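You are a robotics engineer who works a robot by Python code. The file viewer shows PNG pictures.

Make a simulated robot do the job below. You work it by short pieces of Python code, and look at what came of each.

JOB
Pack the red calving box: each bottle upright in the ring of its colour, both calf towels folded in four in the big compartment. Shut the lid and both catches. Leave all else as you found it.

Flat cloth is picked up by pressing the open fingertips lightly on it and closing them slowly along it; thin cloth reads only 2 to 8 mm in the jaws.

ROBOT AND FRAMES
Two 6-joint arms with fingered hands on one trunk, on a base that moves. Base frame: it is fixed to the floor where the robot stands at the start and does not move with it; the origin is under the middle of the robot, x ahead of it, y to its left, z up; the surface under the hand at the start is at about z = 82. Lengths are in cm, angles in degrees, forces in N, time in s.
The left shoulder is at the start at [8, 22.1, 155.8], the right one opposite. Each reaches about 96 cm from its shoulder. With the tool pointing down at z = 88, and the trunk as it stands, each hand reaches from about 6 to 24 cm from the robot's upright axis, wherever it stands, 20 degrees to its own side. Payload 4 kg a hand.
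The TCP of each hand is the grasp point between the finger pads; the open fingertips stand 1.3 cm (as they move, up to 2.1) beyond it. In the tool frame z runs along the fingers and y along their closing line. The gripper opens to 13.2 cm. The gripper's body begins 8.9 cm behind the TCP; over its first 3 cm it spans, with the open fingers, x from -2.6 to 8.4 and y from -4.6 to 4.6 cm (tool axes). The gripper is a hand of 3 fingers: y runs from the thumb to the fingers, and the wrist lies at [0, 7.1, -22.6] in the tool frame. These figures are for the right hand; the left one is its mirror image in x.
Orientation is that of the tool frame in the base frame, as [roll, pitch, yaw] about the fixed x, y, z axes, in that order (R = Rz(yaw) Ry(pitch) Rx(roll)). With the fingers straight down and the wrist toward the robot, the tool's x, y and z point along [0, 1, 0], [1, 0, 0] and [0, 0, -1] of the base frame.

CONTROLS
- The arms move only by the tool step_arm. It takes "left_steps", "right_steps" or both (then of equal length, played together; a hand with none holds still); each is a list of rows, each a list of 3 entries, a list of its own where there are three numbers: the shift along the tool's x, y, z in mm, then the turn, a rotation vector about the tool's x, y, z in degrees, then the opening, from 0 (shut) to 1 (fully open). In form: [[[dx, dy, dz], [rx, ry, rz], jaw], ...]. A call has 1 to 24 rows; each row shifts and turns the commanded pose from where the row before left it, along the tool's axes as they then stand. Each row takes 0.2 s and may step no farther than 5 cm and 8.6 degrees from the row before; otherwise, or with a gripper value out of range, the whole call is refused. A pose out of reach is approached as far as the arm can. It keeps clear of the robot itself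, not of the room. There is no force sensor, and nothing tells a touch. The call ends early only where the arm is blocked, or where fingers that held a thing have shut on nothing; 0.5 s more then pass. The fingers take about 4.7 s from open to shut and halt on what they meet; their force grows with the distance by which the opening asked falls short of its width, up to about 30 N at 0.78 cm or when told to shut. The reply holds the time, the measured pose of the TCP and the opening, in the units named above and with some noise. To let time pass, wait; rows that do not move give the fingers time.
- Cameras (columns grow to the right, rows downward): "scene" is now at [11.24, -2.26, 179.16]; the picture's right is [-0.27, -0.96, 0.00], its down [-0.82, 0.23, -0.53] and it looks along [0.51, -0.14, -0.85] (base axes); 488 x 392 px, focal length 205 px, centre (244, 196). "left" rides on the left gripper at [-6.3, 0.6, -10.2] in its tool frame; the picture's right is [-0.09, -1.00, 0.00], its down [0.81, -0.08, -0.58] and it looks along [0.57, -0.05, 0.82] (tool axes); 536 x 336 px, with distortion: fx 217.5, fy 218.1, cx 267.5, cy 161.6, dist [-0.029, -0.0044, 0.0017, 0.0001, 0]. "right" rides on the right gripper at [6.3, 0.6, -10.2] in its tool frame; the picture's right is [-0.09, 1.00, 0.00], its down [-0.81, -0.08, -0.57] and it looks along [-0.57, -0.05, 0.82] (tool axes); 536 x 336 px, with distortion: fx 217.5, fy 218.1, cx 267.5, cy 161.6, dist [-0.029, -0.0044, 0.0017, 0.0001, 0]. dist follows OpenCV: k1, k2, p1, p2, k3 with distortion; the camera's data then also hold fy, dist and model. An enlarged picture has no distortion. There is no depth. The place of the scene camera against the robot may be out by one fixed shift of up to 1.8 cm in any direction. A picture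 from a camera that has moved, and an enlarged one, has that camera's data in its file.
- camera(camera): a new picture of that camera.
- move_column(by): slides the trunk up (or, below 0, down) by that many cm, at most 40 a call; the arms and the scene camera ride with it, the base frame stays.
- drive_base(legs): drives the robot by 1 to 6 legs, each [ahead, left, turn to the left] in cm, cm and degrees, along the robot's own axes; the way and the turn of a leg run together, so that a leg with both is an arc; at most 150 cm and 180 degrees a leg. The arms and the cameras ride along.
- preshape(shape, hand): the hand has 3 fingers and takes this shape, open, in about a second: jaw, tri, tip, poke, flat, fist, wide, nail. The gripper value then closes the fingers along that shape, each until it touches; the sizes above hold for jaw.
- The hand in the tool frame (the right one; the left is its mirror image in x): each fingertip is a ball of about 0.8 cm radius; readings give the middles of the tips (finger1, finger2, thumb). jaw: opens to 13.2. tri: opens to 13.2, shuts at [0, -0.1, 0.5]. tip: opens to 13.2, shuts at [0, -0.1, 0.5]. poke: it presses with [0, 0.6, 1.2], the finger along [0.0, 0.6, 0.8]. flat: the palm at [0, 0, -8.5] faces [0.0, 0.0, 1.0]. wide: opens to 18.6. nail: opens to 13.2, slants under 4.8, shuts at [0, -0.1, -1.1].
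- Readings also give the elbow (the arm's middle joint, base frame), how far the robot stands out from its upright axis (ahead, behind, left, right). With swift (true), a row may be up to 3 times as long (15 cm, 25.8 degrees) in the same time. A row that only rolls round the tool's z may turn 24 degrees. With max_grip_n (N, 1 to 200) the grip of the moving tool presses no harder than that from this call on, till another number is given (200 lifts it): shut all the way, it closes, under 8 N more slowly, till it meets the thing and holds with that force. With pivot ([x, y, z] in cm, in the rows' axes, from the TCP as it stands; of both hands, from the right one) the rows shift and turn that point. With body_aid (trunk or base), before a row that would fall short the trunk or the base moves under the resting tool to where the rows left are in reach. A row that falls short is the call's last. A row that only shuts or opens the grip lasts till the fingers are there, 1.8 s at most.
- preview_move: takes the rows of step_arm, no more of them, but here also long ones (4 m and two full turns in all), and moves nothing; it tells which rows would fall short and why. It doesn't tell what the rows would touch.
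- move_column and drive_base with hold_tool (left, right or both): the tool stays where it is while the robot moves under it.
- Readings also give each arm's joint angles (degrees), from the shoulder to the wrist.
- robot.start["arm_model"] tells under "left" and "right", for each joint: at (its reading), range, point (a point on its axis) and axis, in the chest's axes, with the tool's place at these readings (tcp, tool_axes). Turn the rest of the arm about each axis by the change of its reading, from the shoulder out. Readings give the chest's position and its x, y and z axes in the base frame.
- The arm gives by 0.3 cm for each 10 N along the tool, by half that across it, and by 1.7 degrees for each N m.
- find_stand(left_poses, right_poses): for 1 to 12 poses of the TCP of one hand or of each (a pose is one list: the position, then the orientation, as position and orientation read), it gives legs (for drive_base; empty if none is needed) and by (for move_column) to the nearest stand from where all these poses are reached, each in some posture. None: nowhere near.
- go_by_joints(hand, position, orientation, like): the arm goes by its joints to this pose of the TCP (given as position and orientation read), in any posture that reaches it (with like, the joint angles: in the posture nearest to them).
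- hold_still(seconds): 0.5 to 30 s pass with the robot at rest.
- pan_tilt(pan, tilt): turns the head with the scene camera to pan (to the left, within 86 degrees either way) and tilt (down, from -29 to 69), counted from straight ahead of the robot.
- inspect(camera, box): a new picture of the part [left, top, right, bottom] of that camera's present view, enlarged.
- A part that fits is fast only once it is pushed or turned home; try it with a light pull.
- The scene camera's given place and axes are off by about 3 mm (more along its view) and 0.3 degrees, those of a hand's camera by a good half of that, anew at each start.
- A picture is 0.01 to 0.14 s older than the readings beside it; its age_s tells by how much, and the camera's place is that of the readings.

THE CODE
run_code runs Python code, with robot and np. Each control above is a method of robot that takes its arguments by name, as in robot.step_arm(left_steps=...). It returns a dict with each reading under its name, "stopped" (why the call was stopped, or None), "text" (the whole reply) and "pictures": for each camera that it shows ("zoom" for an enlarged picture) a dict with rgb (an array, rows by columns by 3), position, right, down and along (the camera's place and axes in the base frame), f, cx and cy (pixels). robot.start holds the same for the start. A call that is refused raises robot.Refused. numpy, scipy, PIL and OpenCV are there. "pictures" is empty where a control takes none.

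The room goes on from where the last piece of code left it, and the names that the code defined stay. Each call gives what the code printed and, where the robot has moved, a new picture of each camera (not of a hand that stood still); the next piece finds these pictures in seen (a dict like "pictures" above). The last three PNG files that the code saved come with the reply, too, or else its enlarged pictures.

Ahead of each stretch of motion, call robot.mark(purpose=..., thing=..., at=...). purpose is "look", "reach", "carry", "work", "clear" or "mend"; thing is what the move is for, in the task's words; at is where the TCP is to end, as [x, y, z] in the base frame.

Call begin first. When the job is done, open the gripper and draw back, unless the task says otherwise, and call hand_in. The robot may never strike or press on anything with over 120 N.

Request:
begin()

```text
The code runs in /workdir/runs/start0.
t: 0.0
left_position: [66.51, 1.01, 110.21]
left_orientation: [-179.9, -0.1, 89.9]
left_width: 13.18
left_shape: jaw
left_fingertips: [[-1.1, 7.39, 0.55], [1.2, 7.42, 0.47], [-0.01, -7.55, 0.38]]
left_joint angles: [-17.9, 66.5, 0.0, 10.7, 12.5, -115.1, 19.3]
left_elbow: [42.2, 11.0, 144.4]
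right_position: [60.07, -22.19, 94.25]
right_orientation: [180.0, 0.0, 90.0]
right_width: 13.18
right_shape: jaw
right_fingertips: [[1.14, 7.44, 0.53], [-1.28, 7.4, 0.61], [0.07, -7.57, 0.36]]
right_joint angles: [0.1, 38.7, 0.0, 37.5, 0.0, -116.0, 0.0]
right_elbow: [34.4, -22.1, 128.9]
trunk travel left (down, up): [-81.1, 2.9]
robot x, y, heading: [-0.42, 0.17, 0.1]
stands out: [80.0, 29.0, 31.0, 29.0]
chest position: [0.61, -0.1, 155.82]
chest axes: [[1.0, 0.0, -0.0039], [0.0, 1.0, 0.0006], [0.0039, -0.0006, 1.0]]
head pan, tilt: [-15.9, 58.0]
at 0 s; pictures: scene, right, left
```

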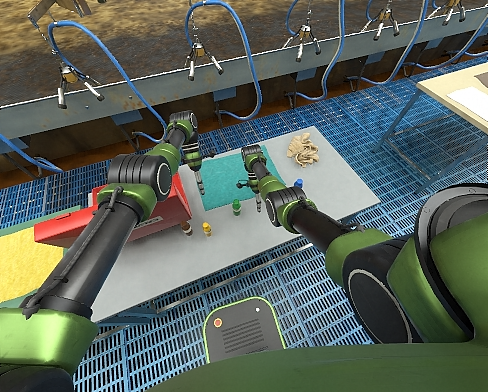

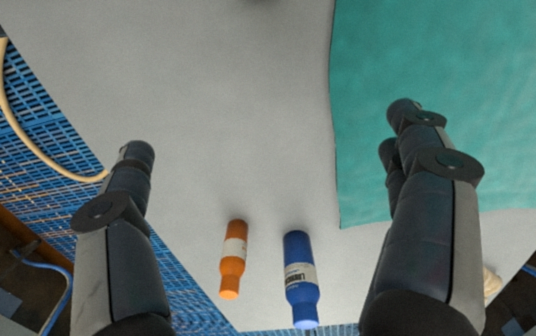

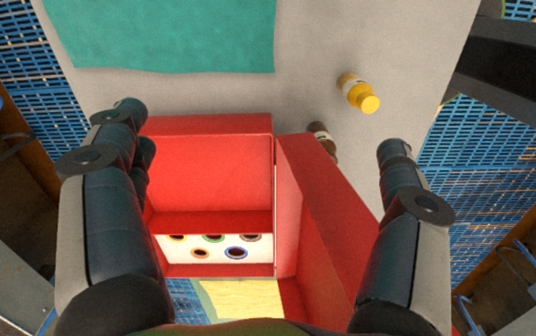

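```python
from PIL import Image
import json
print(robot.start.keys())
for k,v in robot.start['pictures'].items():
    print(k,{a:(b if a!='rgb' else b.shape) for a,b in v.items()})
print(robot.start['arm_model'])
r=robot.inspect(camera='scene',box=[0,110,240,310]); Image.fromarray(r['pictures']['zoom']['rgb']).save('a.png')
print({a:(b if a!='rgb' else b.shape) for a,b in r['pictures']['zoom'].items()})
r=robot.inspect(camera='scene',box=[160,110,380,290]); Image.fromarray(r['pictures']['zoom']['rgb']).save('b.png')
r=robot.inspect(camera='left',box=[120,80,400,336]); Image.fromarray(r['pictures']['zoom']['rgb']).save('c.png')
```

```text
dict_keys(['stopped', 'text', 't', 'left_position', 'left_orientation', 'left_width', 'left_shape', 'left_fingertips', 'left_joint angles', 'left_elbow', 'right_position', 'right_orientation', 'right_width', 'right_shape', 'right_fingertips', 'right_joint angles', 'right_elbow', 'trunk travel left (down, up)', 'robot x, y, heading', 'stands out', 'chest position', 'chest axes', 'head pan, tilt', 'pictures', 'arm_model'])
scene {'position': array([ 11.24,  -2.26, 179.16]), 'right': array([-2.744e-01, -9.616e-01,  5.000e-04]), 'down': array([-0.8179,  0.2331, -0.5261]), 'along': array([ 0.5058, -0.1447, -0.8504]), 'f': 204.6, 'cx': 244.0, 'cy': 196.0, 'age_s': 0.027, 'rgb': (392, 488, 3)}
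right {'position': array([ 60.68, -15.89, 104.44]), 'right': array([ 0.9956, -0.0935, -0.0022]), 'down': array([-0.0752, -0.8148,  0.5749]), 'along': array([-0.0556, -0.5721, -0.8182]), 'f': 217.5, 'cx': 267.5, 'cy': 161.6, 'fy': 218.1, 'dist': array([-0.029 , -0.0044,  0.0017,  0.0001,  0.    ]), 'model': 'radial', 'age_s': 0.026, 'rgb': (336, 536, 3)}
left {'position': array([ 67.19,  -5.28, 120.44]), 'right': array([-0.9958, -0.0913,  0.0026]), 'down': array([-0.0731,  0.8137,  0.5767]), 'along': array([-0.0547,  0.574 , -0.8169]), 'f': 217.5, 'cx': 267.5, 'cy': 161.6, 'fy': 218.1, 'dist': array([-0.029 , -0.0044,  0.0017,  0.0001,  0.    ]), 'model': 'radial', 'age_s': 0.038, 'rgb': (336, 536, 3)}
{'left': {'at': [-17.91, 66.5, 0.0, 10.65, 12.46, -115.1, 19.27], 'range': [[-107.0, 107.0], [-66.0, 124.0], [0.0, 0.0], [2.0, 147.0], [-164.0, 164.0], [-115.0, 115.0], [-172.0, 172.0]], 'point': [[7.35, 22.19, 10.39], [7.39, 22.18, 0.03], [17.23, 19.01, -4.42], [41.6, 11.13, -11.3], [50.97, 8.11, -17.4], [72.57, 1.13, -22.48], [68.1, 1.14, -27.87]], 'axis': [[-0.0039, 0.0006, 1.0], [-0.3076, -0.9515, -0.0006], [0.0, 0.0, 0.0], [-0.3076, -0.9515, -0.0006], [-0.9285, 0.3, 0.2186], [-0.2555, -0.9437, 0.2099], [0.6377, -0.0014, 0.7703]], 'slides': [False, False, False, False, False, False, False], 'tcp': [65.65, 1.15, -45.09], 'tool_axes': [[0.0014, 1.0, 0.0006], [1.0, -0.0014, 0.0066], [0.0066, 0.0006, -1.0]]}, 'right': {'at': [0.05, 38.67, 0.0, 37.54, -0.01, -116.04, -0.01], 'range': [[-107.0, 107.0], [-66.0, 124.0], [0.0, 0.0], [2.0, 147.0], [-164.0, 164.0], [-115.0, 115.0], [-172.0, 172.0]], 'point': [[7.35, -21.98, 10.42], [7.39, -21.98, 0.06], [14.46, -22.0, -8.7], [33.89, -22.02, -26.74], [43.64, -22.04, -33.0], [66.25, -22.06, -38.45], [61.79, -22.06, -43.85]], 'axis':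 [[0.0039, -0.0006, -1.0], [-0.0009, -1.0, 0.0006], [0.0, 0.0, 0.0], [-0.0009, -1.0, 0.0006], [0.9721, -0.001, -0.2344], [-0.0009, -1.0, 0.0008], [-0.6374, -0.0001, -0.7705]], 'slides': [False, False, False, False, False, False, False], 'tcp': [59.34, -22.07, -61.06], 'tool_axes': [[0.0007, 1.0, -0.0007], [1.0, -0.0007, 0.007], [0.007, -0.0007, -1.0]]}}
{'position': array([ 11.24,  -2.26, 179.16]), 'right': array([-2.744e-01, -9.616e-01,  5.000e-04]), 'down': array([-0.8179,  0.2331, -0.5261]), 'along': array([ 0.5058, -0.1447, -0.8504]), 'f': 400.9, 'cx': 478.2, 'cy': 168.6, 'age_s': 0.027, 'rgb': (392, 488, 3)}
at 0 s; pictures: a.png, b.png, c.png
```

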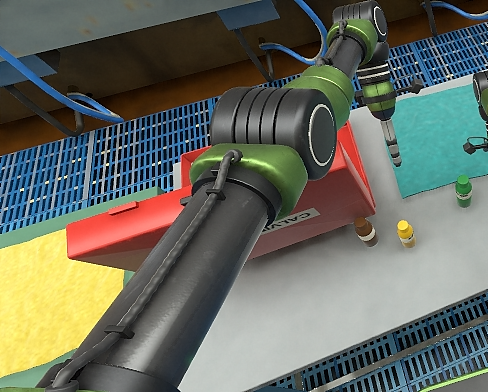

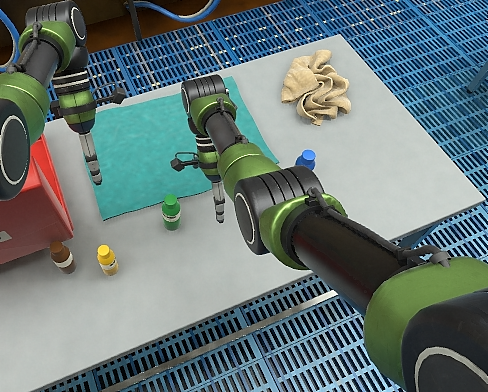

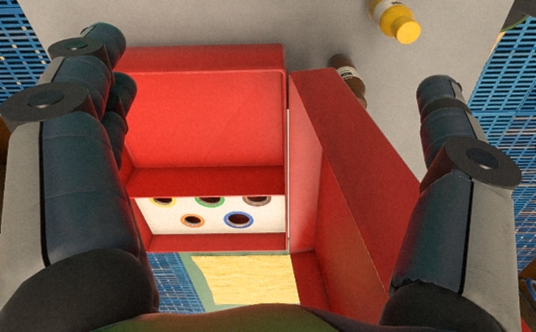

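```python
import cv2
from scipy.spatial.transform import Rotation as Rot
def save(p,name,scale=1):
    im=Image.fromarray(p['rgb'])
    if scale!=1: im=im.resize((int(im.width*scale),int(im.height*scale)),Image.LANCZOS)
    im.save(name)
def ray(p,u,v):
    if 'dist' in p and p.get('dist') is not None:
        K=np.array([[p['f'],0,p['cx']],[0,p.get('fy',p['f']),p['cy']],[0,0,1]])
        x,y=cv2.undistortPoints(np.array([[[u,v]]],float),K,np.array(p['dist'],float))[0,0]
    else:
        x=(u-p['cx'])/p['f']; y=(v-p['cy'])/p.get('fy',p['f'])
    d=x*np.array(p['right'])+y*np.array(p['down'])+np.array(p['along'])
    return np.array(p['position'],float),d/np.linalg.norm(d)
def onz(p,u,v,z):
    o,d=ray(p,u,v); return o+d*(z-o[2])/d[2]
def proj(p,X):
    X=np.atleast_2d(X)-np.array(p['position'])
    c=np.stack([X@np.array(p['right']),X@np.array(p['down']),X@np.array(p['along'])],1)
    K=np.array([[p['f'],0,p['cx']],[0,p.get('fy',p['f']),p['cy']],[0,0,1]])
    dist=np.array(p['dist'],float) if p.get('dist') is not None else np.zeros(5)
    return cv2.projectPoints(c.astype(float),np.zeros(3),np.zeros(3),K,dist)[0][:,0]
def tri(obs):
    A=np.zeros((3,3));b=np.zeros(3);rs=[]
    for p,u,v in obs:
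        o,d=ray(p,u,v);M=np.eye(3)-np.outer(d,d);A+=M;b+=M@o;rs.append((o,M))
    X=np.linalg.solve(A,b)
    return X.round(2),[round(float(np.linalg.norm(M@(X-o))),2) for o,M in rs]
def zoom(cam,box,name=None,scale=2):
    p=robot.inspect(camera=cam,box=[int(b) for b in box])['pictures']['zoom']
    if name: save(p,name,scale)
    return p
np.set_printoptions(precision=2,suppress=True,linewidth=150)
P={}
P['s0']=robot.start['pictures']['scene'];P['l0']=robot.start['pictures']['left'];P['r0']=robot.start['pictures']['right']
P['s0a']=zoom('scene',[160,160,260,250],'a.png')
P['s0b']=zoom('scene',[220,120,340,240],'b.png')
P['l0a']=zoom('left',[140,200,300,300])
robot.mark(purpose='look',thing='calving box and yellow calf towel',at=robot.start['left_position'])
r=robot.pan_tilt(pan=35,tilt=55)
print(r['text'])
P['s1']=r['pictures']['scene']
save(P['s1'],'c.png',2)
```

```text
t: 1.6
left_position: [66.48, 1.02, 110.19]
left_orientation: [-179.9, -0.1, 89.9]
left_width: 13.18
left_shape: jaw
left_fingertips: [[-1.1, 7.39, 0.55], [1.2, 7.42, 0.47], [-0.01, -7.55, 0.38]]
left_joint angles: [-17.9, 66.2, 0.0, 11.3, 12.5, -115.5, 19.4]
left_elbow: [42.1, 11.1, 144.1]
right_position: [60.08, -22.2, 94.29]
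right_orientation: [-179.9, -0.1, 90.0]
right_width: 13.18
right_shape: jaw
right_fingertips: [[1.14, 7.44, 0.53], [-1.28, 7.4, 0.61], [0.07, -7.57, 0.36]]
right_joint angles: [0.1, 38.8, 0.0, 37.5, 0.0, -116.1, 0.0]
right_elbow: [34.4, -22.1, 129.0]
trunk travel left (down, up): [-81.1, 2.9]
robot x, y, heading: [-0.42, 0.17, 0.1]
stands out: [80.0, 29.0, 31.0, 29.0]
chest position: [0.61, -0.1, 155.82]
chest axes: [[1.0, 0.0, -0.0039], [0.0, 1.0, 0.0006], [0.0039, -0.0006, 1.0]]
head pan, tilt: [34.9, 55.0]
Traceback (most recent call last):
  File "code2", line 43, in <module>
    P['s1']=r['pictures']['scene']
            ~~~~~~~~~~~~~^^^^^^^^^
KeyError: 'scene'
at 2 s; pictures: scene, a.png, b.png
```

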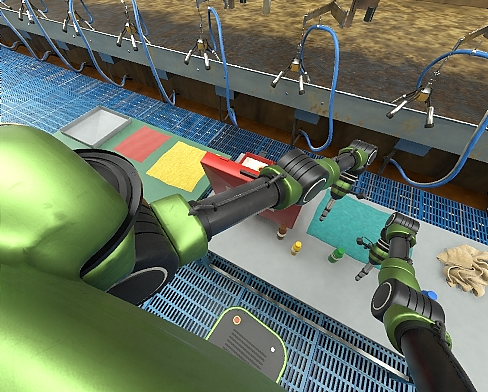

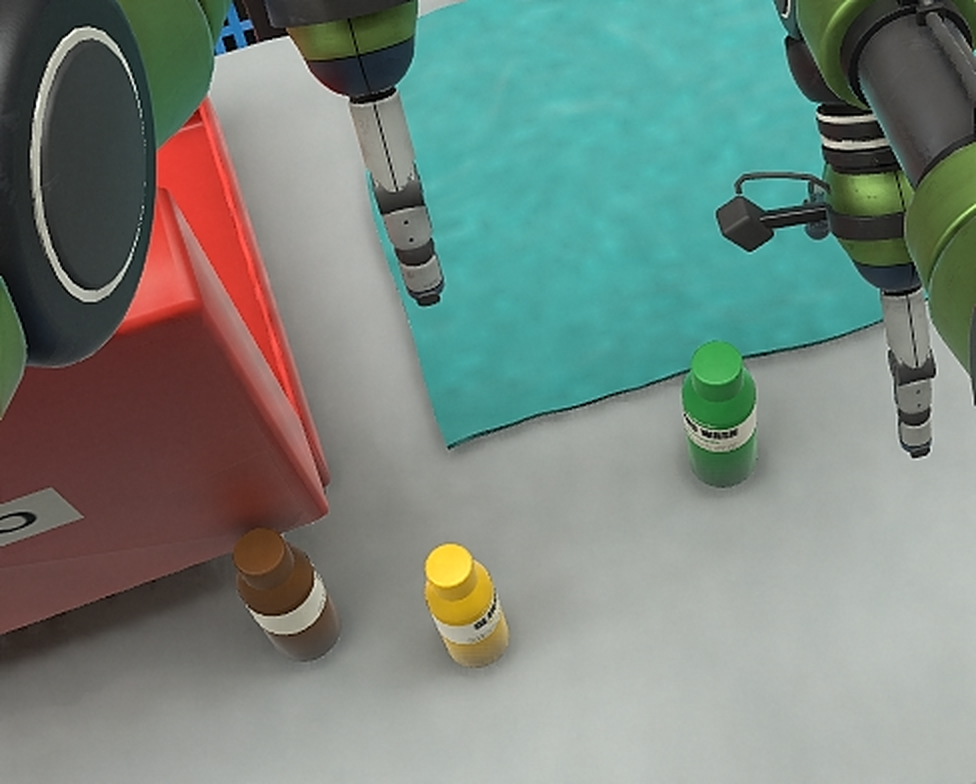

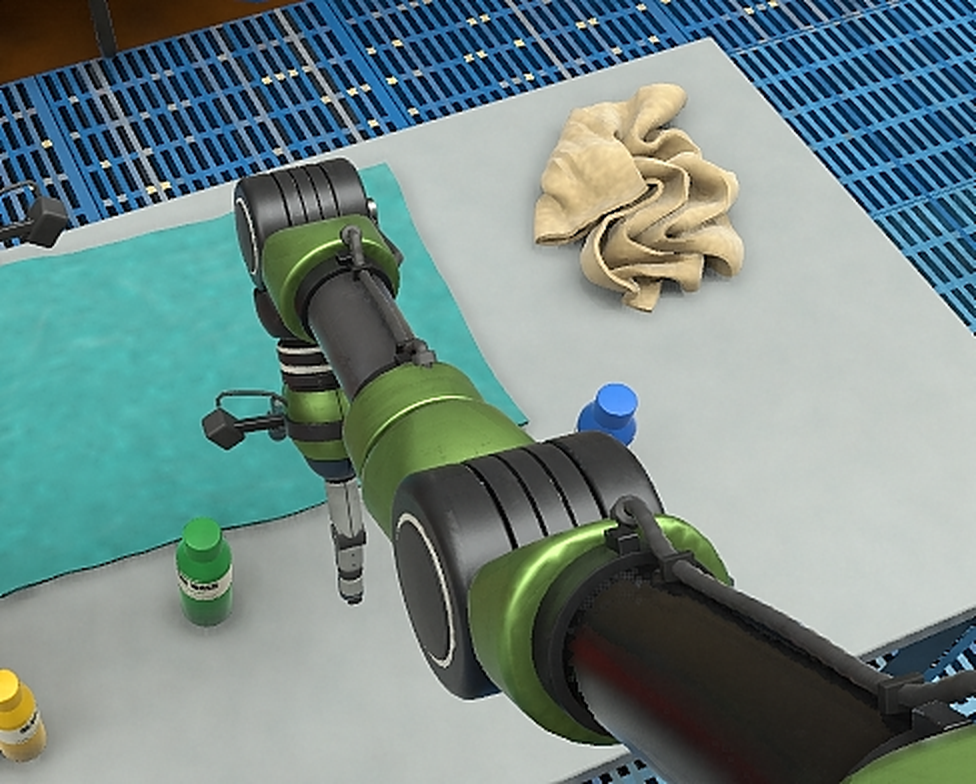

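```python
P['s1']=seen['scene']
P['s1a']=zoom('scene',[50,95,220,215],'a.png')
P['s1b']=zoom('scene',[190,135,320,245],'b.png')
P['l0b']=zoom('left',[150,200,310,320],'c.png')
```

```text
at 2 s; pictures: a.png, b.png, c.png
```

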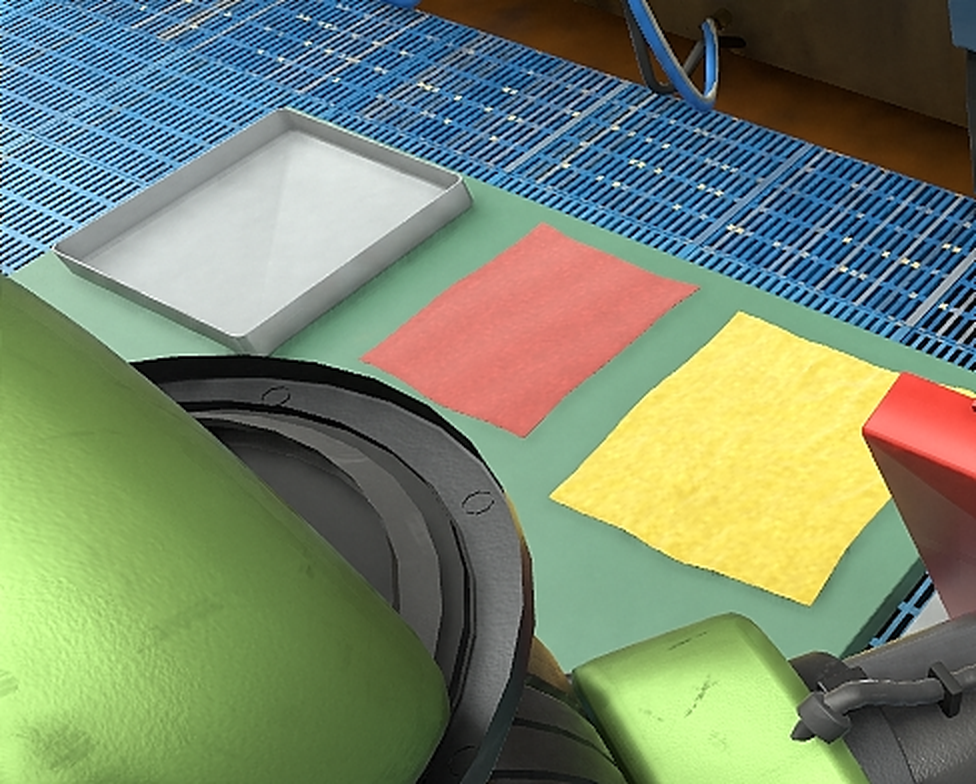

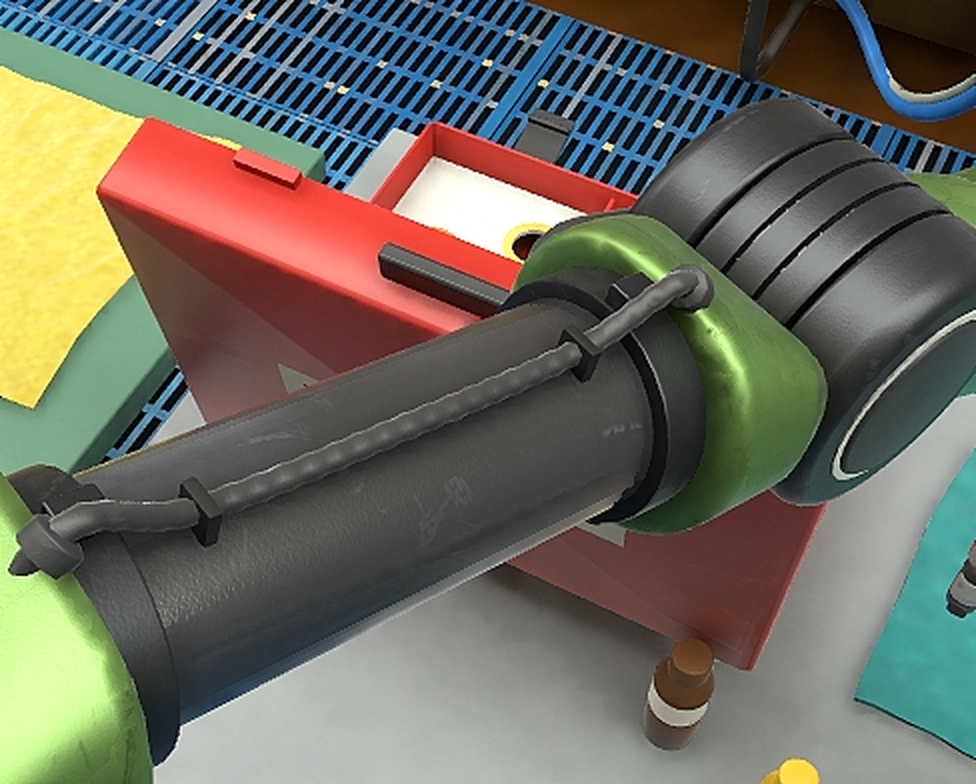

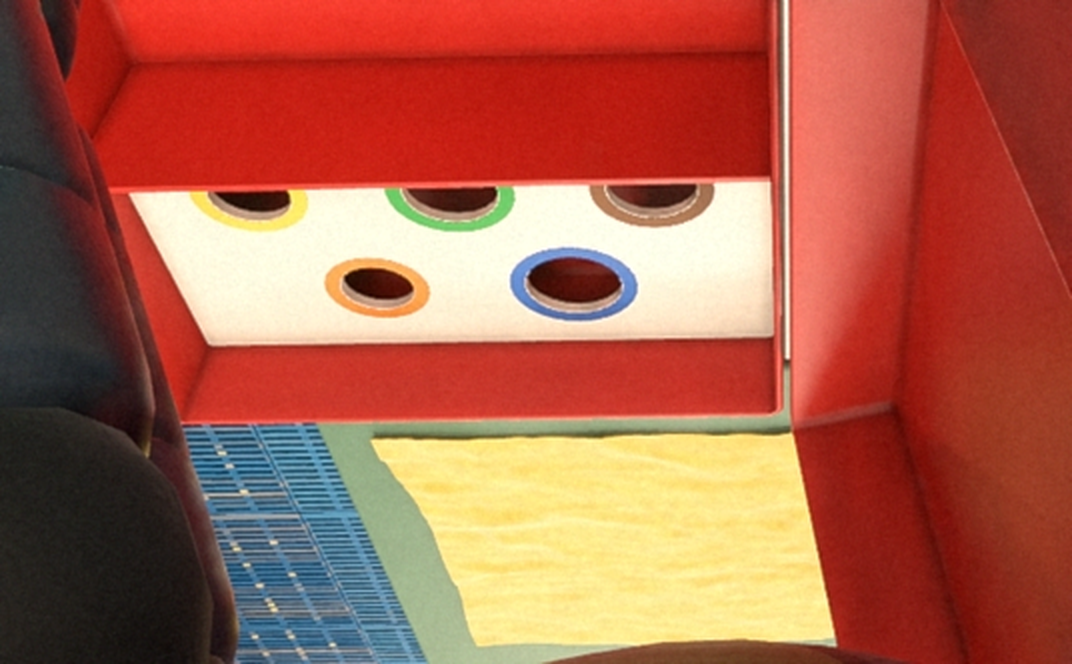

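```python
P['s1c']=zoom('scene',[410,230,488,310],'a.png')
robot.mark(purpose='look',thing='calf towels',at=robot.start['right_position'])
r=robot.pan_tilt(pan=-55,tilt=38)
P['s2']=robot.camera(camera='scene')['pictures']['scene']
save(P['s2'],'b.png',2)
```

```text
at 4 s; pictures: scene, a.png, b.png
```

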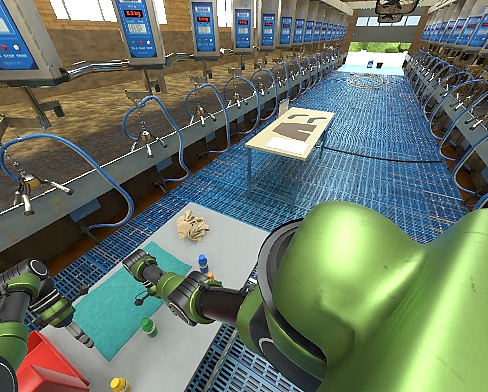

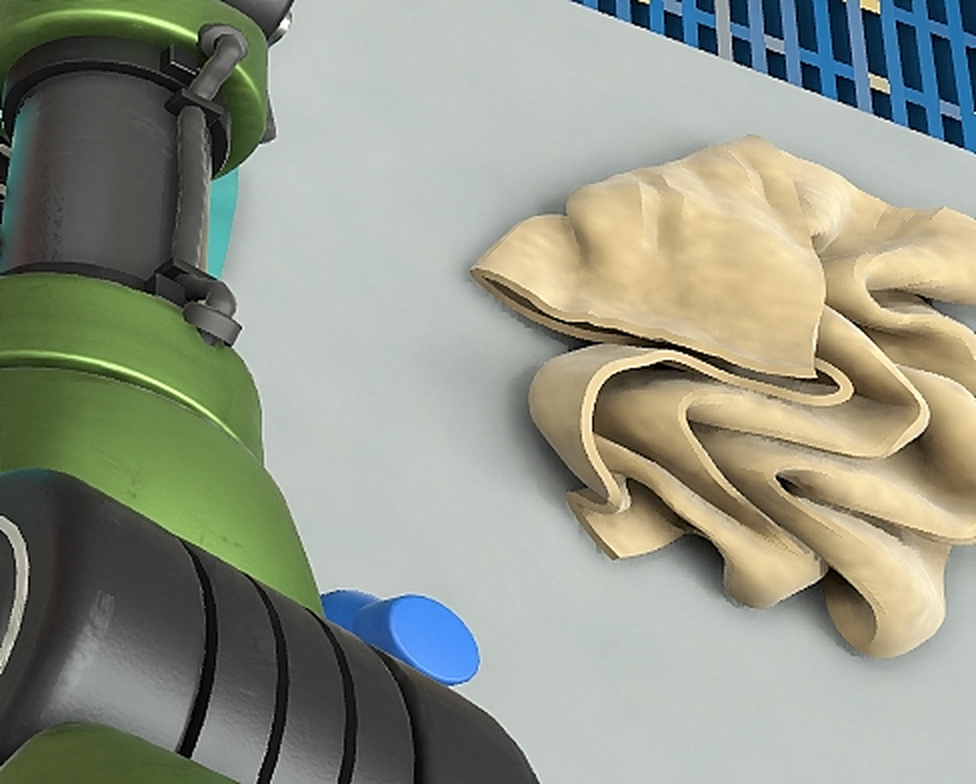

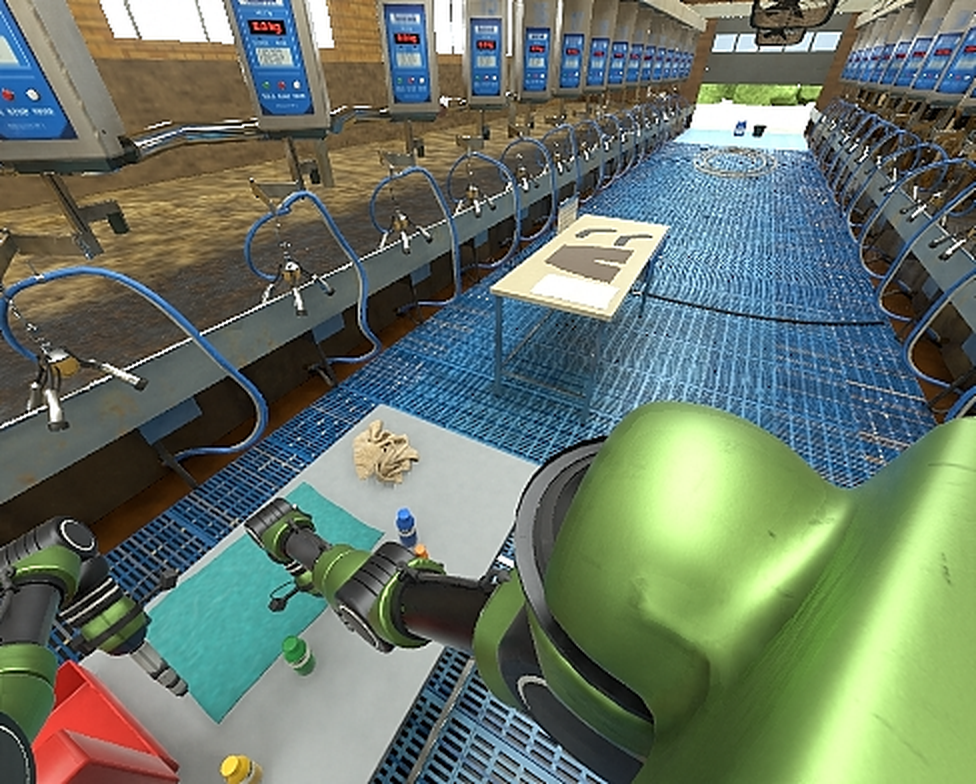

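```python
P['s2a']=zoom('scene',[238,90,342,170],'a.png')
P['s2b']=zoom('scene',[266,92,306,124],'b.png')
P['s2c']=zoom('scene',[80,190,280,350],'c.png')
print(P['s2']['position'],P['s1']['position'])
```

```text
[  9.5   -8.33 182.31] [ 10.47   4.61 179.6 ]
at 4 s; pictures: a.png, b.png, c.png
```

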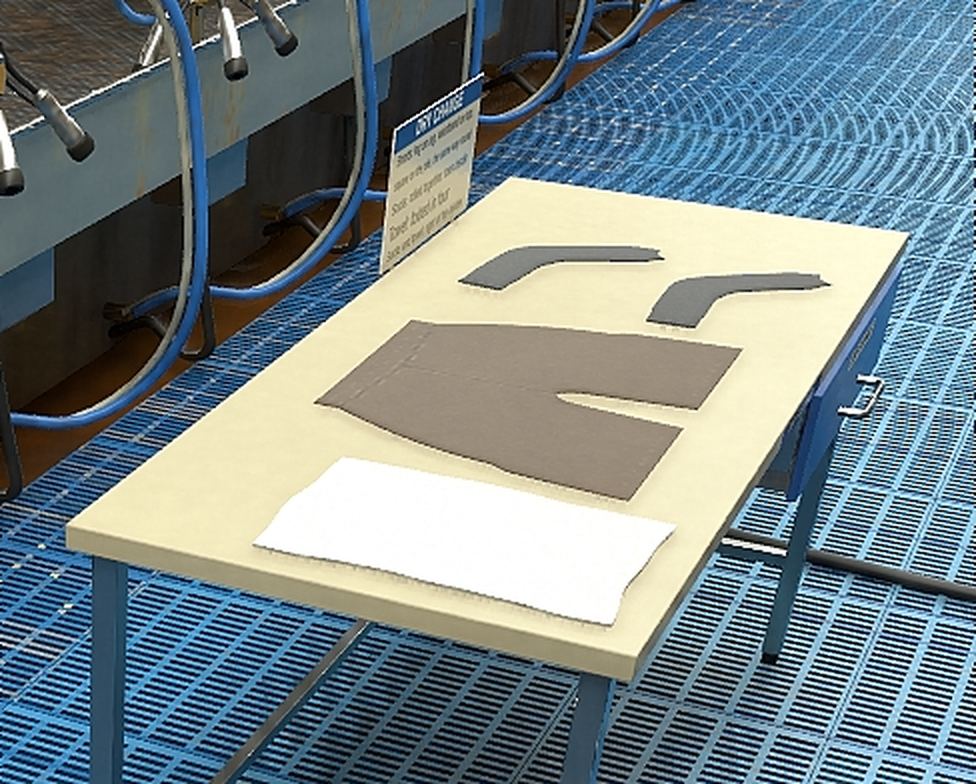

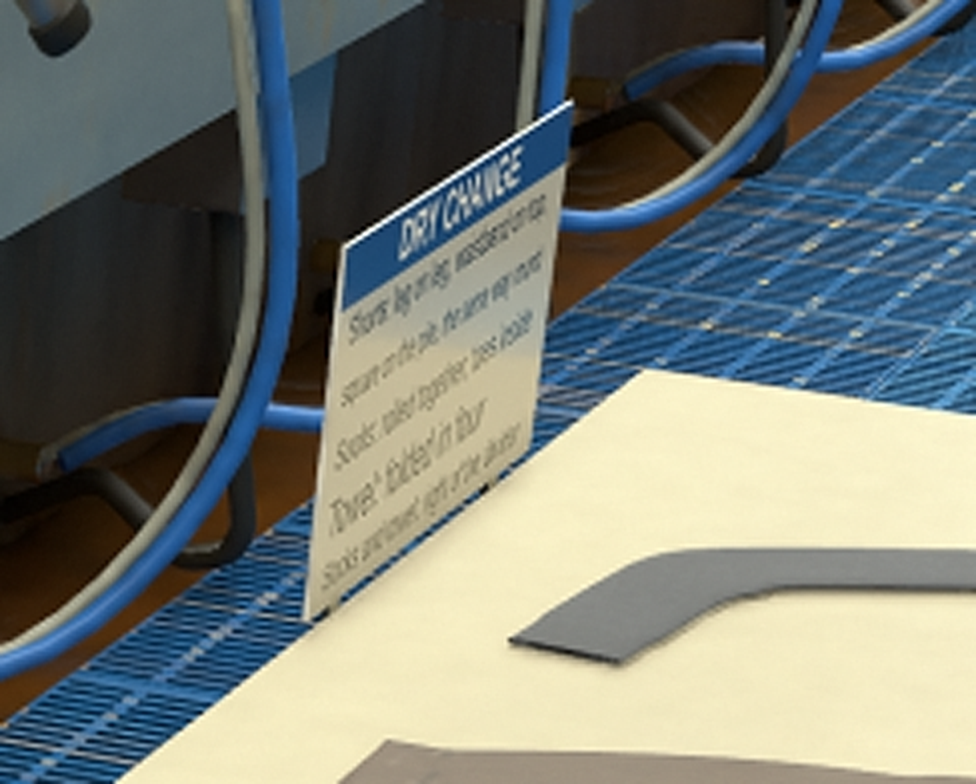

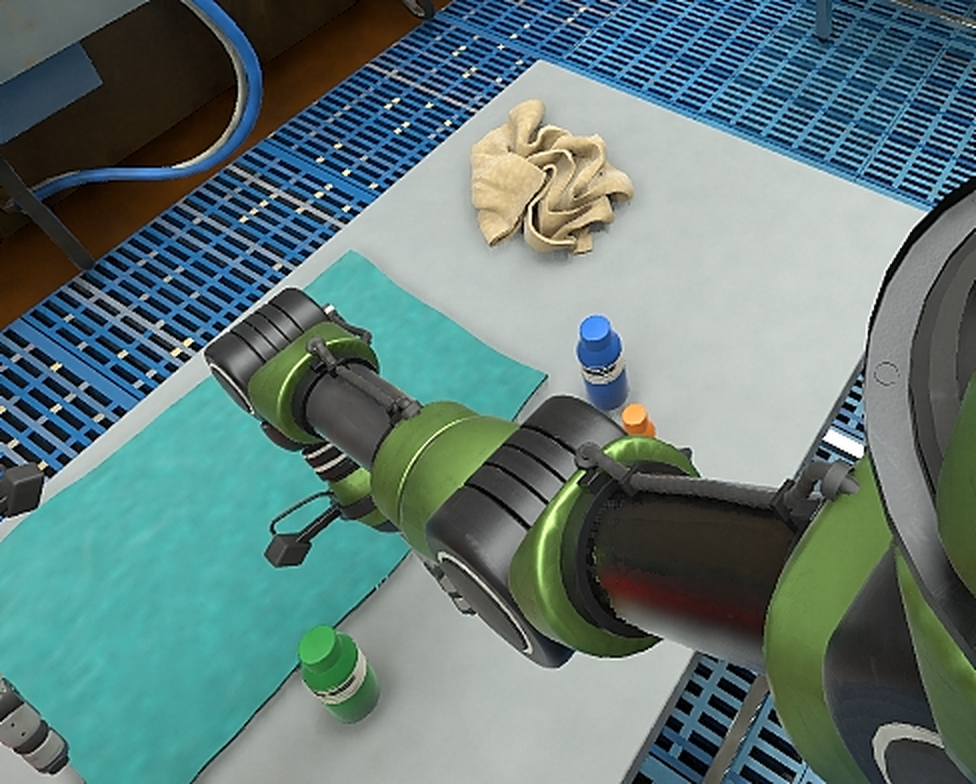

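```python
h=lambda p,u,v:(p,u/2,v/2)
print('teal near-left',tri([h(P['s0a'],448,447),h(P['s1b'],857,698),(P['l0'],274,72)]))
print('teal near-right',tri([h(P['s0b'],527,424),h(P['s2c'],547,375),(P['r0'],340,228)]))
print('teal far-right',tri([h(P['s0b'],385,163),h(P['s2c'],352,250)]), onz(*h(P['s0b'],385,163),82))
print('teal far-left',onz(P['l0'],74,68,82))
print('table far right',tri([h(P['s0b'],710,38),h(P['s2c'],540,59)]),onz(*h(P['s0b'],710,38),82))
print('table near right',onz(P['s0'],381,201,82),'near edge',onz(P['s0'],100,320,82),onz(P['s0'],300,236,82))
print('brown top',tri([h(P['s0a'],260,551),h(P['s1b'],692,657)]))
print('yellow top',tri([h(P['s0a'],449,563),(P['l0'],370,104),(P['s2'],118,384)]))
print('green top',tri([h(P['s0a'],716,361),h(P['s2c'],318,644)]))
print('blue top',tri([h(P['s0b'],616,398),h(P['s2c'],595,327),(P['r0'],306,324)]))
print('orange top',tri([h(P['s2c'],635,415),(P['r0'],229,295)]))
print('beige',[onz(*h(P['s0b'],u,v),83) for u,v in [(535,240),(660,85),(742,270),(645,310)]])
print('yellow cloth',[onz(*h(P['s1a'],u,v),82) for u,v in [(551,496),(740,313),(810,605)]])
print('red cloth',[onz(*h(P['s1a'],u,v),82) for u,v in [(360,359),(543,224),(699,288),(525,437)]])
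print('box far-left top',tri([h(P['s1b'],430,123),h(P['l0b'],183,422)]))
print('lid top left front',tri([h(P['s1b'],98,190),(P['s0'],34,241)]))
print('lid top left rim',tri([h(P['s1b'],148,119),(P['s0'],33,224)]))
save(P['l0'],'a.png',2); save(P['r0'],'b.png',2);save(P['s1'],'c.png',2)
```

```text
teal near-left (array([65.34,  3.6 , 82.12]), [0.06, 0.32, 0.37])
teal near-right (array([ 69.05, -44.02,  83.13]), [0.29, 0.24, 0.09])
teal far-right (array([109.2 , -45.13,  75.7 ]), [0.22, 0.22]) [103.51 -42.53  82.  ]
teal far-left [99.24  5.22 82.  ]
table far right (array([118.82, -88.31,  75.04]), [0.07, 0.07]) [111.72 -82.59  82.  ]
table near right [ 45.25 -90.41  82.  ] near edge [28.12 53.68 82.  ] [ 38.84 -39.19  82.  ]
brown top (array([59.33, 14.79, 86.4 ]), [0.03, 0.03])
yellow top (array([52.28,  3.87, 92.01]), [0.75, 0.03, 0.76])
green top (array([ 63.3 , -13.01,  87.82]), [0.17, 0.17])
blue top (array([ 62.36, -46.63,  94.61]), [0.28, 0.28, 0.04])
orange top (array([ 53.37, -42.88,  92.5 ]), [0.2, 0.2])
beige [array([ 88.87, -52.63,  83.  ]), array([105.43, -73.45,  83.  ]), array([ 79.98, -70.02,  83.  ]), array([ 78.02, -59.14,  83.  ])]
yellow cloth [array([ 45.17, 104.73,  82.  ]), array([ 78.65, 109.42,  82.  ]), array([50.56, 71.02, 82.  ])]
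red cloth [array([ 46.49, 141.17,  82.  ]), array([ 76.39, 143.91,  82.  ]), array([ 79.09, 117.14,  82.  ]), array([ 49.39, 114.3 ,  82.  ])]
box far-left top (array([90.29, 58.44, 89.72]), [0.05, 0.05])
lid top left front (array([ 49.87,  54.66, 117.53]), [0.09, 0.09])
lid top left rim (array([ 55.59,  55.51, 118.39]), [0.17, 0.17])
at 4 s; pictures: a.png, b.png, c.png
```

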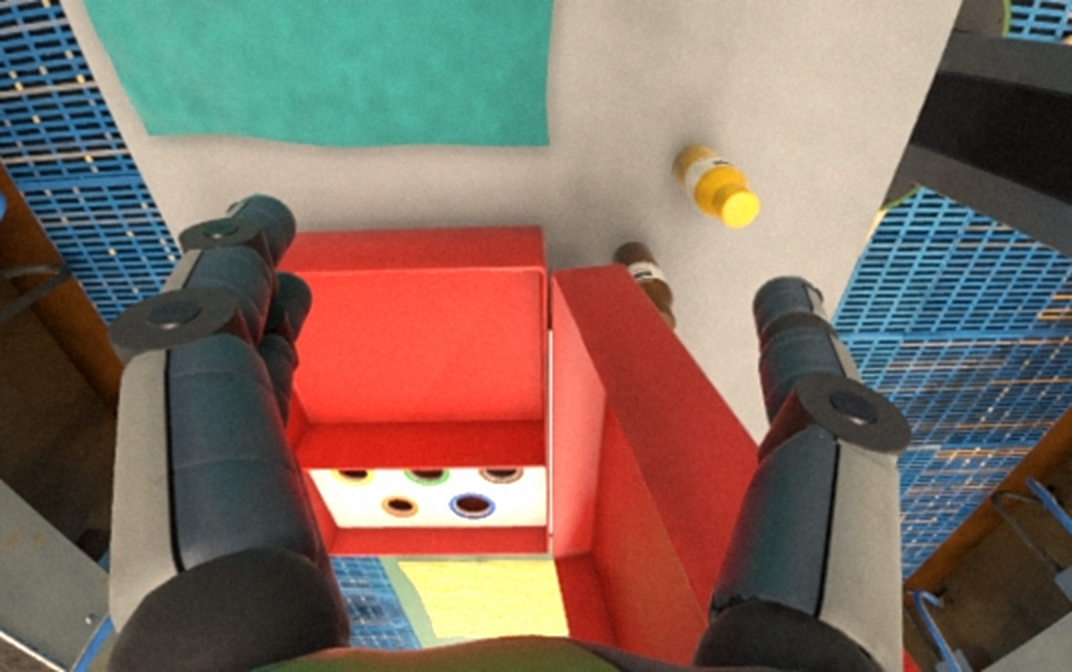

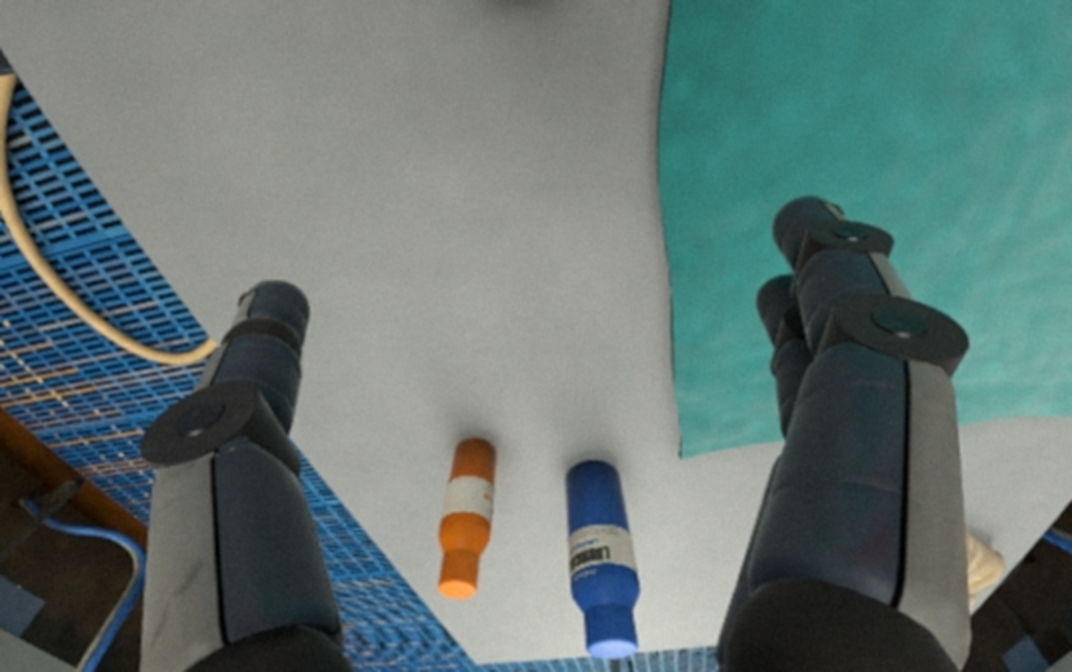

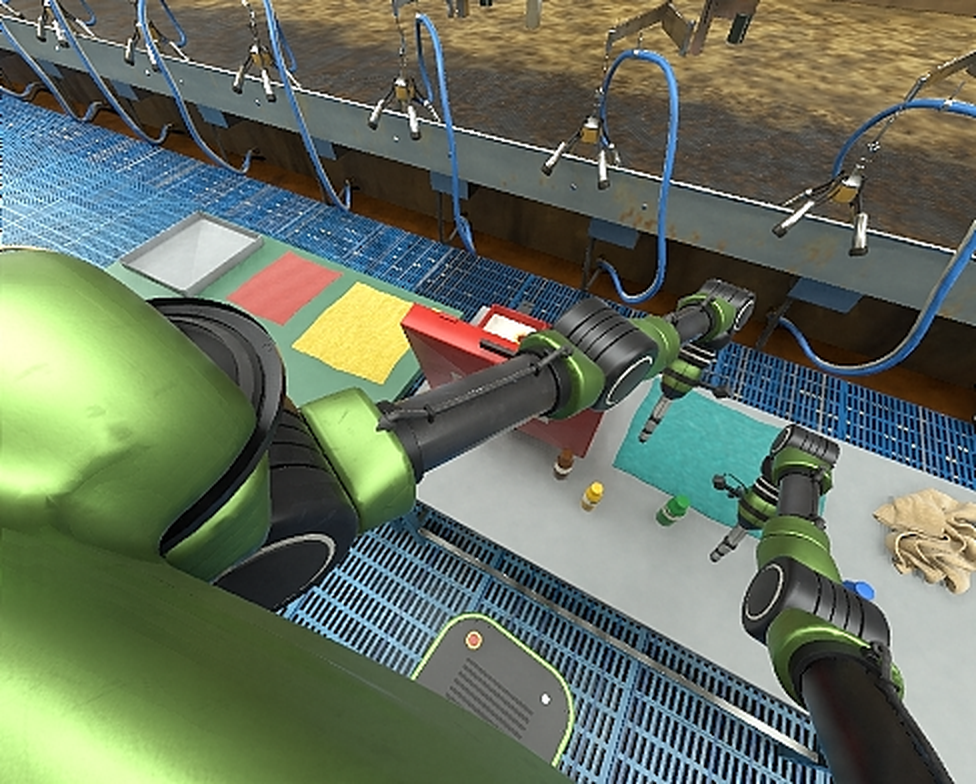

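```python
import time
AM=robot.start['arm_model']
IDX=[0,1,3,4,5,6]
def fk(hand,q,chest=None,full=False):
    m=AM[hand]; R=np.eye(3); t=np.zeros(3); pts=[]; axs=[]
    for i in range(7):
        p=np.array(m['point'][i]); a=np.array(m['axis'][i])
        pts.append(R@p+t); axs.append(R@a)
        if i==2: continue
        a=a/np.linalg.norm(a)
        Ri=Rot.from_rotvec(a*np.radians(q[i]-m['at'][i])).as_matrix()
        t=R@(p-Ri@p)+t; R=R@Ri
    pos=R@np.array(m['tcp'])+t; Rt=R@np.array(m['tool_axes']).T
    pts=np.array(pts);axs=np.array(axs)
    if chest is not None:
        c,C=chest; pos=C@pos+c; Rt=C@Rt; pts=pts@C.T+c; axs=axs@C.T
    return (pos,Rt,pts,axs) if full else (pos,Rt)
def chest_of(r): return np.array(r['chest position']),np.array(r['chest axes']).T
def chest_at(x,y,hd,z): 
    C=Rot.from_euler('z',hd,degrees=True).as_matrix()
    return np.array([x,y,z])+C@np.array([1.0,-0.27,0]),C
for hd in ['left','right']:
    p,R=fk(hd,r[hd+'_joint angles'],chest_of(r)); print(p,Rot.from_matrix(R).as_euler('xyz',degrees=True),r[hd+'_position'])
def ik(hand,pos,R,chest,q0,iters=60):
    q=np.array(q0,float); rg=np.array(AM[hand]['range'])
    for it in range(iters):
        p,Rt,pts,axs=fk(hand,q,chest,True)
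        e=np.r_[np.array(pos)-p,Rot.from_matrix(R@Rt.T).as_rotvec()*20]
        if np.linalg.norm(e)<0.02: break
        J=np.array([np.r_[np.cross(axs[i],p-pts[i]),axs[i]*20] for i in IDX]).T
        dq=np.linalg.solve(J.T@J+0.5*np.eye(6),J.T@e)
        dq*=min(1,0.4/np.abs(dq).max())
        q[IDX]+=np.degrees(dq); q=np.clip(q,rg[:,0],rg[:,1])
    return q,np.linalg.norm(e)
def margin(hand,q):
    rg=np.array(AM[hand]['range']); return min(min(q[i]-rg[i,0],rg[i,1]-q[i]) for i in IDX)
def Rdown(psi,tilt=0,tdir=None):
    # tool y points to azimuth psi; fingers lean by tilt towards azimuth tdir
    y=np.array([np.cos(np.radians(psi)),np.sin(np.radians(psi)),0]);z=np.array([0,0,-1.]);R=np.stack([np.cross(y,z),y,z],1)
    if tilt:
        if tdir is None: tdir=psi
        d=np.array([np.cos(np.radians(tdir)),np.sin(np.radians(tdir)),0])
        R=Rot.from_rotvec(np.cross(z,d)*np.radians(tilt)).as_matrix()@R
    return R
l0=P['l0']
for z in [82]:
    print('box near right bottom',onz(*h(l0,541,228),z))
for z in [89,90,91,92,93]:
    print(z,'nr top',onz(*h(l0,544,268),z),'div near',onz(*h(P['l0b'],772,177),z),'div far',onz(*h(P['l0b'],108,190),z),'nl',onz(*h(P['l0b'],781,411),z),'fl',onz(*h(P['l0b'],183,422),z),onz(*h(P['s1b'],430,123),z))
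print('floor div near',onz(*h(P['l0b'],766,53),82.3),onz(*h(P['l0b'],132,62),82.3))
for z in [85,86,87]:
  print(z,[onz(*h(P['l0b'],u,v),z) for u,v in [(772,335),(208,345),(377,287),(574,284),(249,200),(450,198),(652,192)]])
```

```text
[ 66.07   1.1  110.49] [179.9   -0.11  89.95] [66.48, 1.02, 110.19]
[ 59.72 -22.17  94.52] [179.89  -0.    89.9 ] [60.07, -22.19, 94.24]
box near right bottom [65.05 10.81 82.  ]
89 nr top [64.86 11.29 89.  ] div near [62.   36.76 89.  ] div far [90.47 40.13 89.  ] nl [59.47 56.22 89.  ] fl [90.89 60.02 89.  ] [90.87 58.85 89.  ]
90 nr top [64.93 10.76 90.  ] div near [62.16 35.42 90.  ] div far [89.72 38.68 90.  ] nl [59.71 54.26 90.  ] fl [90.14 57.94 90.  ] [89.98 58.26 90.  ]
91 nr top [65.   10.24 91.  ] div near [62.33 34.08 91.  ] div far [88.98 37.24 91.  ] nl [59.96 52.31 91.  ] fl [89.38 55.86 91.  ] [89.09 57.66 91.  ]
92 nr top [65.08  9.71 92.  ] div near [62.49 32.75 92.  ] div far [88.24 35.79 92.  ] nl [60.2  50.35 92.  ] fl [88.63 53.78 92.  ] [88.21 57.06 92.  ]
93 nr top [65.15  9.18 93.  ] div near [62.66 31.41 93.  ] div far [87.5  34.35 93.  ] nl [60.45 48.39 93.  ] fl [87.87 51.7  93.  ] [87.32 56.46 93.  ]
floor div near [62.16 36.43 82.3 ] [92.14 39.68 82.3 ]
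85 [array([59.88, 55.94, 85.  ]), array([90.98, 59.61, 85.  ]), array([81.15, 53.12, 85.  ]), array([70.8 , 51.96, 85.  ]), array([86.73, 46.12, 85.  ]), array([76.91, 45.11, 85.  ]), array([67.06, 43.78, 85.  ])]
86 [array([60.09, 54.21, 86.  ]), array([90.31, 57.78, 86.  ]), array([80.75, 51.47, 86.  ]), array([70.7 , 50.34, 86.  ]), array([86.18, 44.67, 86.  ]), array([76.63, 43.69, 86.  ]), array([67.07, 42.4 , 86.  ])]
87 [array([60.29, 52.48, 87.  ]), array([89.63, 55.94, 87.  ]), array([80.36, 49.83, 87.  ]), array([70.59, 48.73, 87.  ]), array([85.63, 43.22, 87.  ]), array([76.36, 42.26, 87.  ]), array([67.07, 41.01, 87.  ])]
at 4 s; pictures: none, as the robot has not moved
```

```python
TH=np.radians(6.7); U=np.array([np.cos(TH),np.sin(TH),0]);V=np.array([-np.sin(TH),np.cos(TH),0])
uv=lambda X:np.array([X@U,X@V,X[2]])
s1=P['s1'];s2=P['s2'];s0=P['s0']
print('grating edge',[uv(onz(*h(s1,u,v),0)) for u,v in [(100,122),(490,258),(690,335),(940,412)]])
print('grating edge',[uv(onz(*h(s2,u,v),0)) for u,v in [(130,530),(300,400),(450,300),(600,195)]])
print('other side',[uv(onz(*h(s2,u,v),0)) for u,v in [(880,330),(830,190),(925,410)]])
for z in [70,80,90,100]:
    print(z,'ledge',[uv(onz(*h(s1,u,v),z)) for u,v in [(200,100),(500,200),(900,310)]],[uv(onz(*h(s2,u,v),z)) for u,v in [(30,490),(280,350),(500,215)]])
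print('ledge plate',tri([h(s1,617,245),(s0,128,122)]))
print('cluster',tri([h(s1,590,130),(s0,71,76)]),tri([h(s1,848,188),(s0,198,51),h(s2,62,362)]), tri([(s0,306,34),h(s2,291,272)]))
print('dry table',[uv(onz(*h(s2,u,v),82)) for u,v in [(490,288),(610,318),(670,225)]], 'legs',[uv(onz(*h(s2,u,v),0)) for u,v in [(498,395),(587,420)]])
print('table',[uv(onz(*h(P['s0b'],710,38),82)),uv(onz(s0,381,201,82)),uv(onz(s0,100,320,82)),uv(onz(*h(P['s1b'],393,128),82))])
print('green table',[uv(onz(*h(P['s1b'],322,150),82)),uv(onz(*h(s1,110,264),82))])
P['s2d']=zoom('scene',[100,60,340,252],'a.png')
```

```text
grating edge [array([227.7 , 559.12,   0.  ]), array([221.4 , 115.35,   0.  ]), array([213.5 , -22.91,   0.  ]), array([ 219.74, -148.42,    0.  ])]
grating edge [array([222.69, -28.15,   0.  ]), array([ 229.45, -141.79,    0.  ]), array([ 222.91, -325.99,    0.  ]), array([ 216.93, -830.83,   -0.  ])]
other side [array([-147.13, -460.06,    0.  ]), array([ -163.02, -1089.06,     0.  ]), array([-153.85, -338.88,    0.  ])]
70 ledge [array([194.17, 315.4 ,  70.  ]), array([180.86,  88.32,  70.  ]), array([184.78, -79.71,  70.  ])] [array([186.62, -13.26,  70.  ]), array([ 185.23, -114.39,   70.  ]), array([ 199.44, -387.24,   70.  ])]
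80 ledge [array([177.45, 286.93,  80.  ]), array([165.35,  80.57,  80.  ]), array([168.92, -72.13,  80.  ])] [array([170.76, -12.91,  80.  ]), array([ 169.49, -105.04,   80.  ]), array([ 182.44, -353.6 ,   80.  ])]
90 ledge [array([160.73, 258.46,  90.  ]), array([149.85,  72.82,  90.  ]), array([153.06, -64.55,  90.  ])] [array([154.89, -12.57,  90.  ]), array([153.75, -95.69,  90.  ]), array([ 165.43, -319.95,   90.  ])]
100 ledge [array([144.01, 229.99, 100.  ]), array([134.35,  65.07, 100.  ]), array([137.19, -56.97, 100.  ])] [array([139.03, -12.22, 100.  ]), array([138.01, -86.34, 100.  ]), array([ 148.43, -286.31,  100.  ])]
ledge plate (array([125.19,  35.41, 100.38]), [0.14, 0.14])
cluster (array([250.66, 102.44,  73.6 ]), [1.02, 1.02]) (array([218.62, -20.29,  93.39]), [0.62, 1.23, 0.76]) (array([ 205.49, -114.67,  101.09]), [0.61, 0.61])
dry table [array([ 114.54, -208.2 ,   82.  ]), array([  43.03, -205.55,   82.  ]), array([  43.1 , -388.67,   82.  ])] legs [array([ 110.26, -213.3 ,    0.  ]), array([  46.31, -218.03,    0.  ])]
table [array([101.32, -95.06,  82.  ]), array([ 34.39, -95.07,  82.  ]), array([34.19, 50.03, 82.  ]), array([101.5 ,  54.09,  82.  ])]
green table [array([95.74, 58.59, 82.  ]), array([ 55.55, 187.77,  82.  ])]
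at 4 s; pictures: a.png
```

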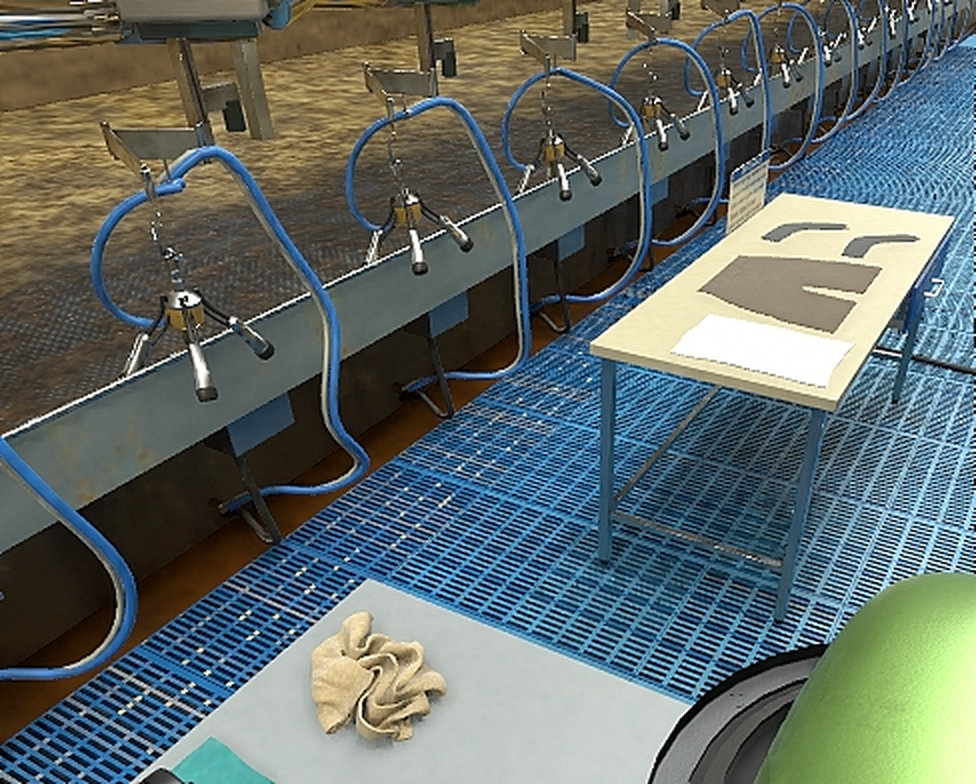

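```python
r0=P['r0']
print('hose',[uv(onz(*h(r0,u,v),1)) for u,v in [(8,78),(2,190),(60,300),(130,350),(210,348)]])
P['r0a']=zoom('right',[0,20,200,230],'a.png')
P['r0b']=zoom('right',[190,205,390,336],'b.png')
P['l0c']=zoom('left',[280,55,440,175],'c.png')
print('base outline',[onz(s0,u,v,25) for u,v in [(205,325),(220,303),(262,296),(277,312)]])
```

```text
hose [array([-57.44,  -4.36,   1.  ]), array([-80.82, -25.  ,   1.  ]), array([-91.64, -56.47,   1.  ]), array([-83.61, -77.24,   1.  ]), array([-57.19, -82.01,   1.  ])]
base outline [array([16.77, 21.94, 25.  ]), array([26.34, 10.07, 25.  ]), array([ 22.64, -18.32,  25.  ]), array([ 10.95, -24.76,  25.  ])]
at 4 s; pictures: a.png, b.png, c.png
```

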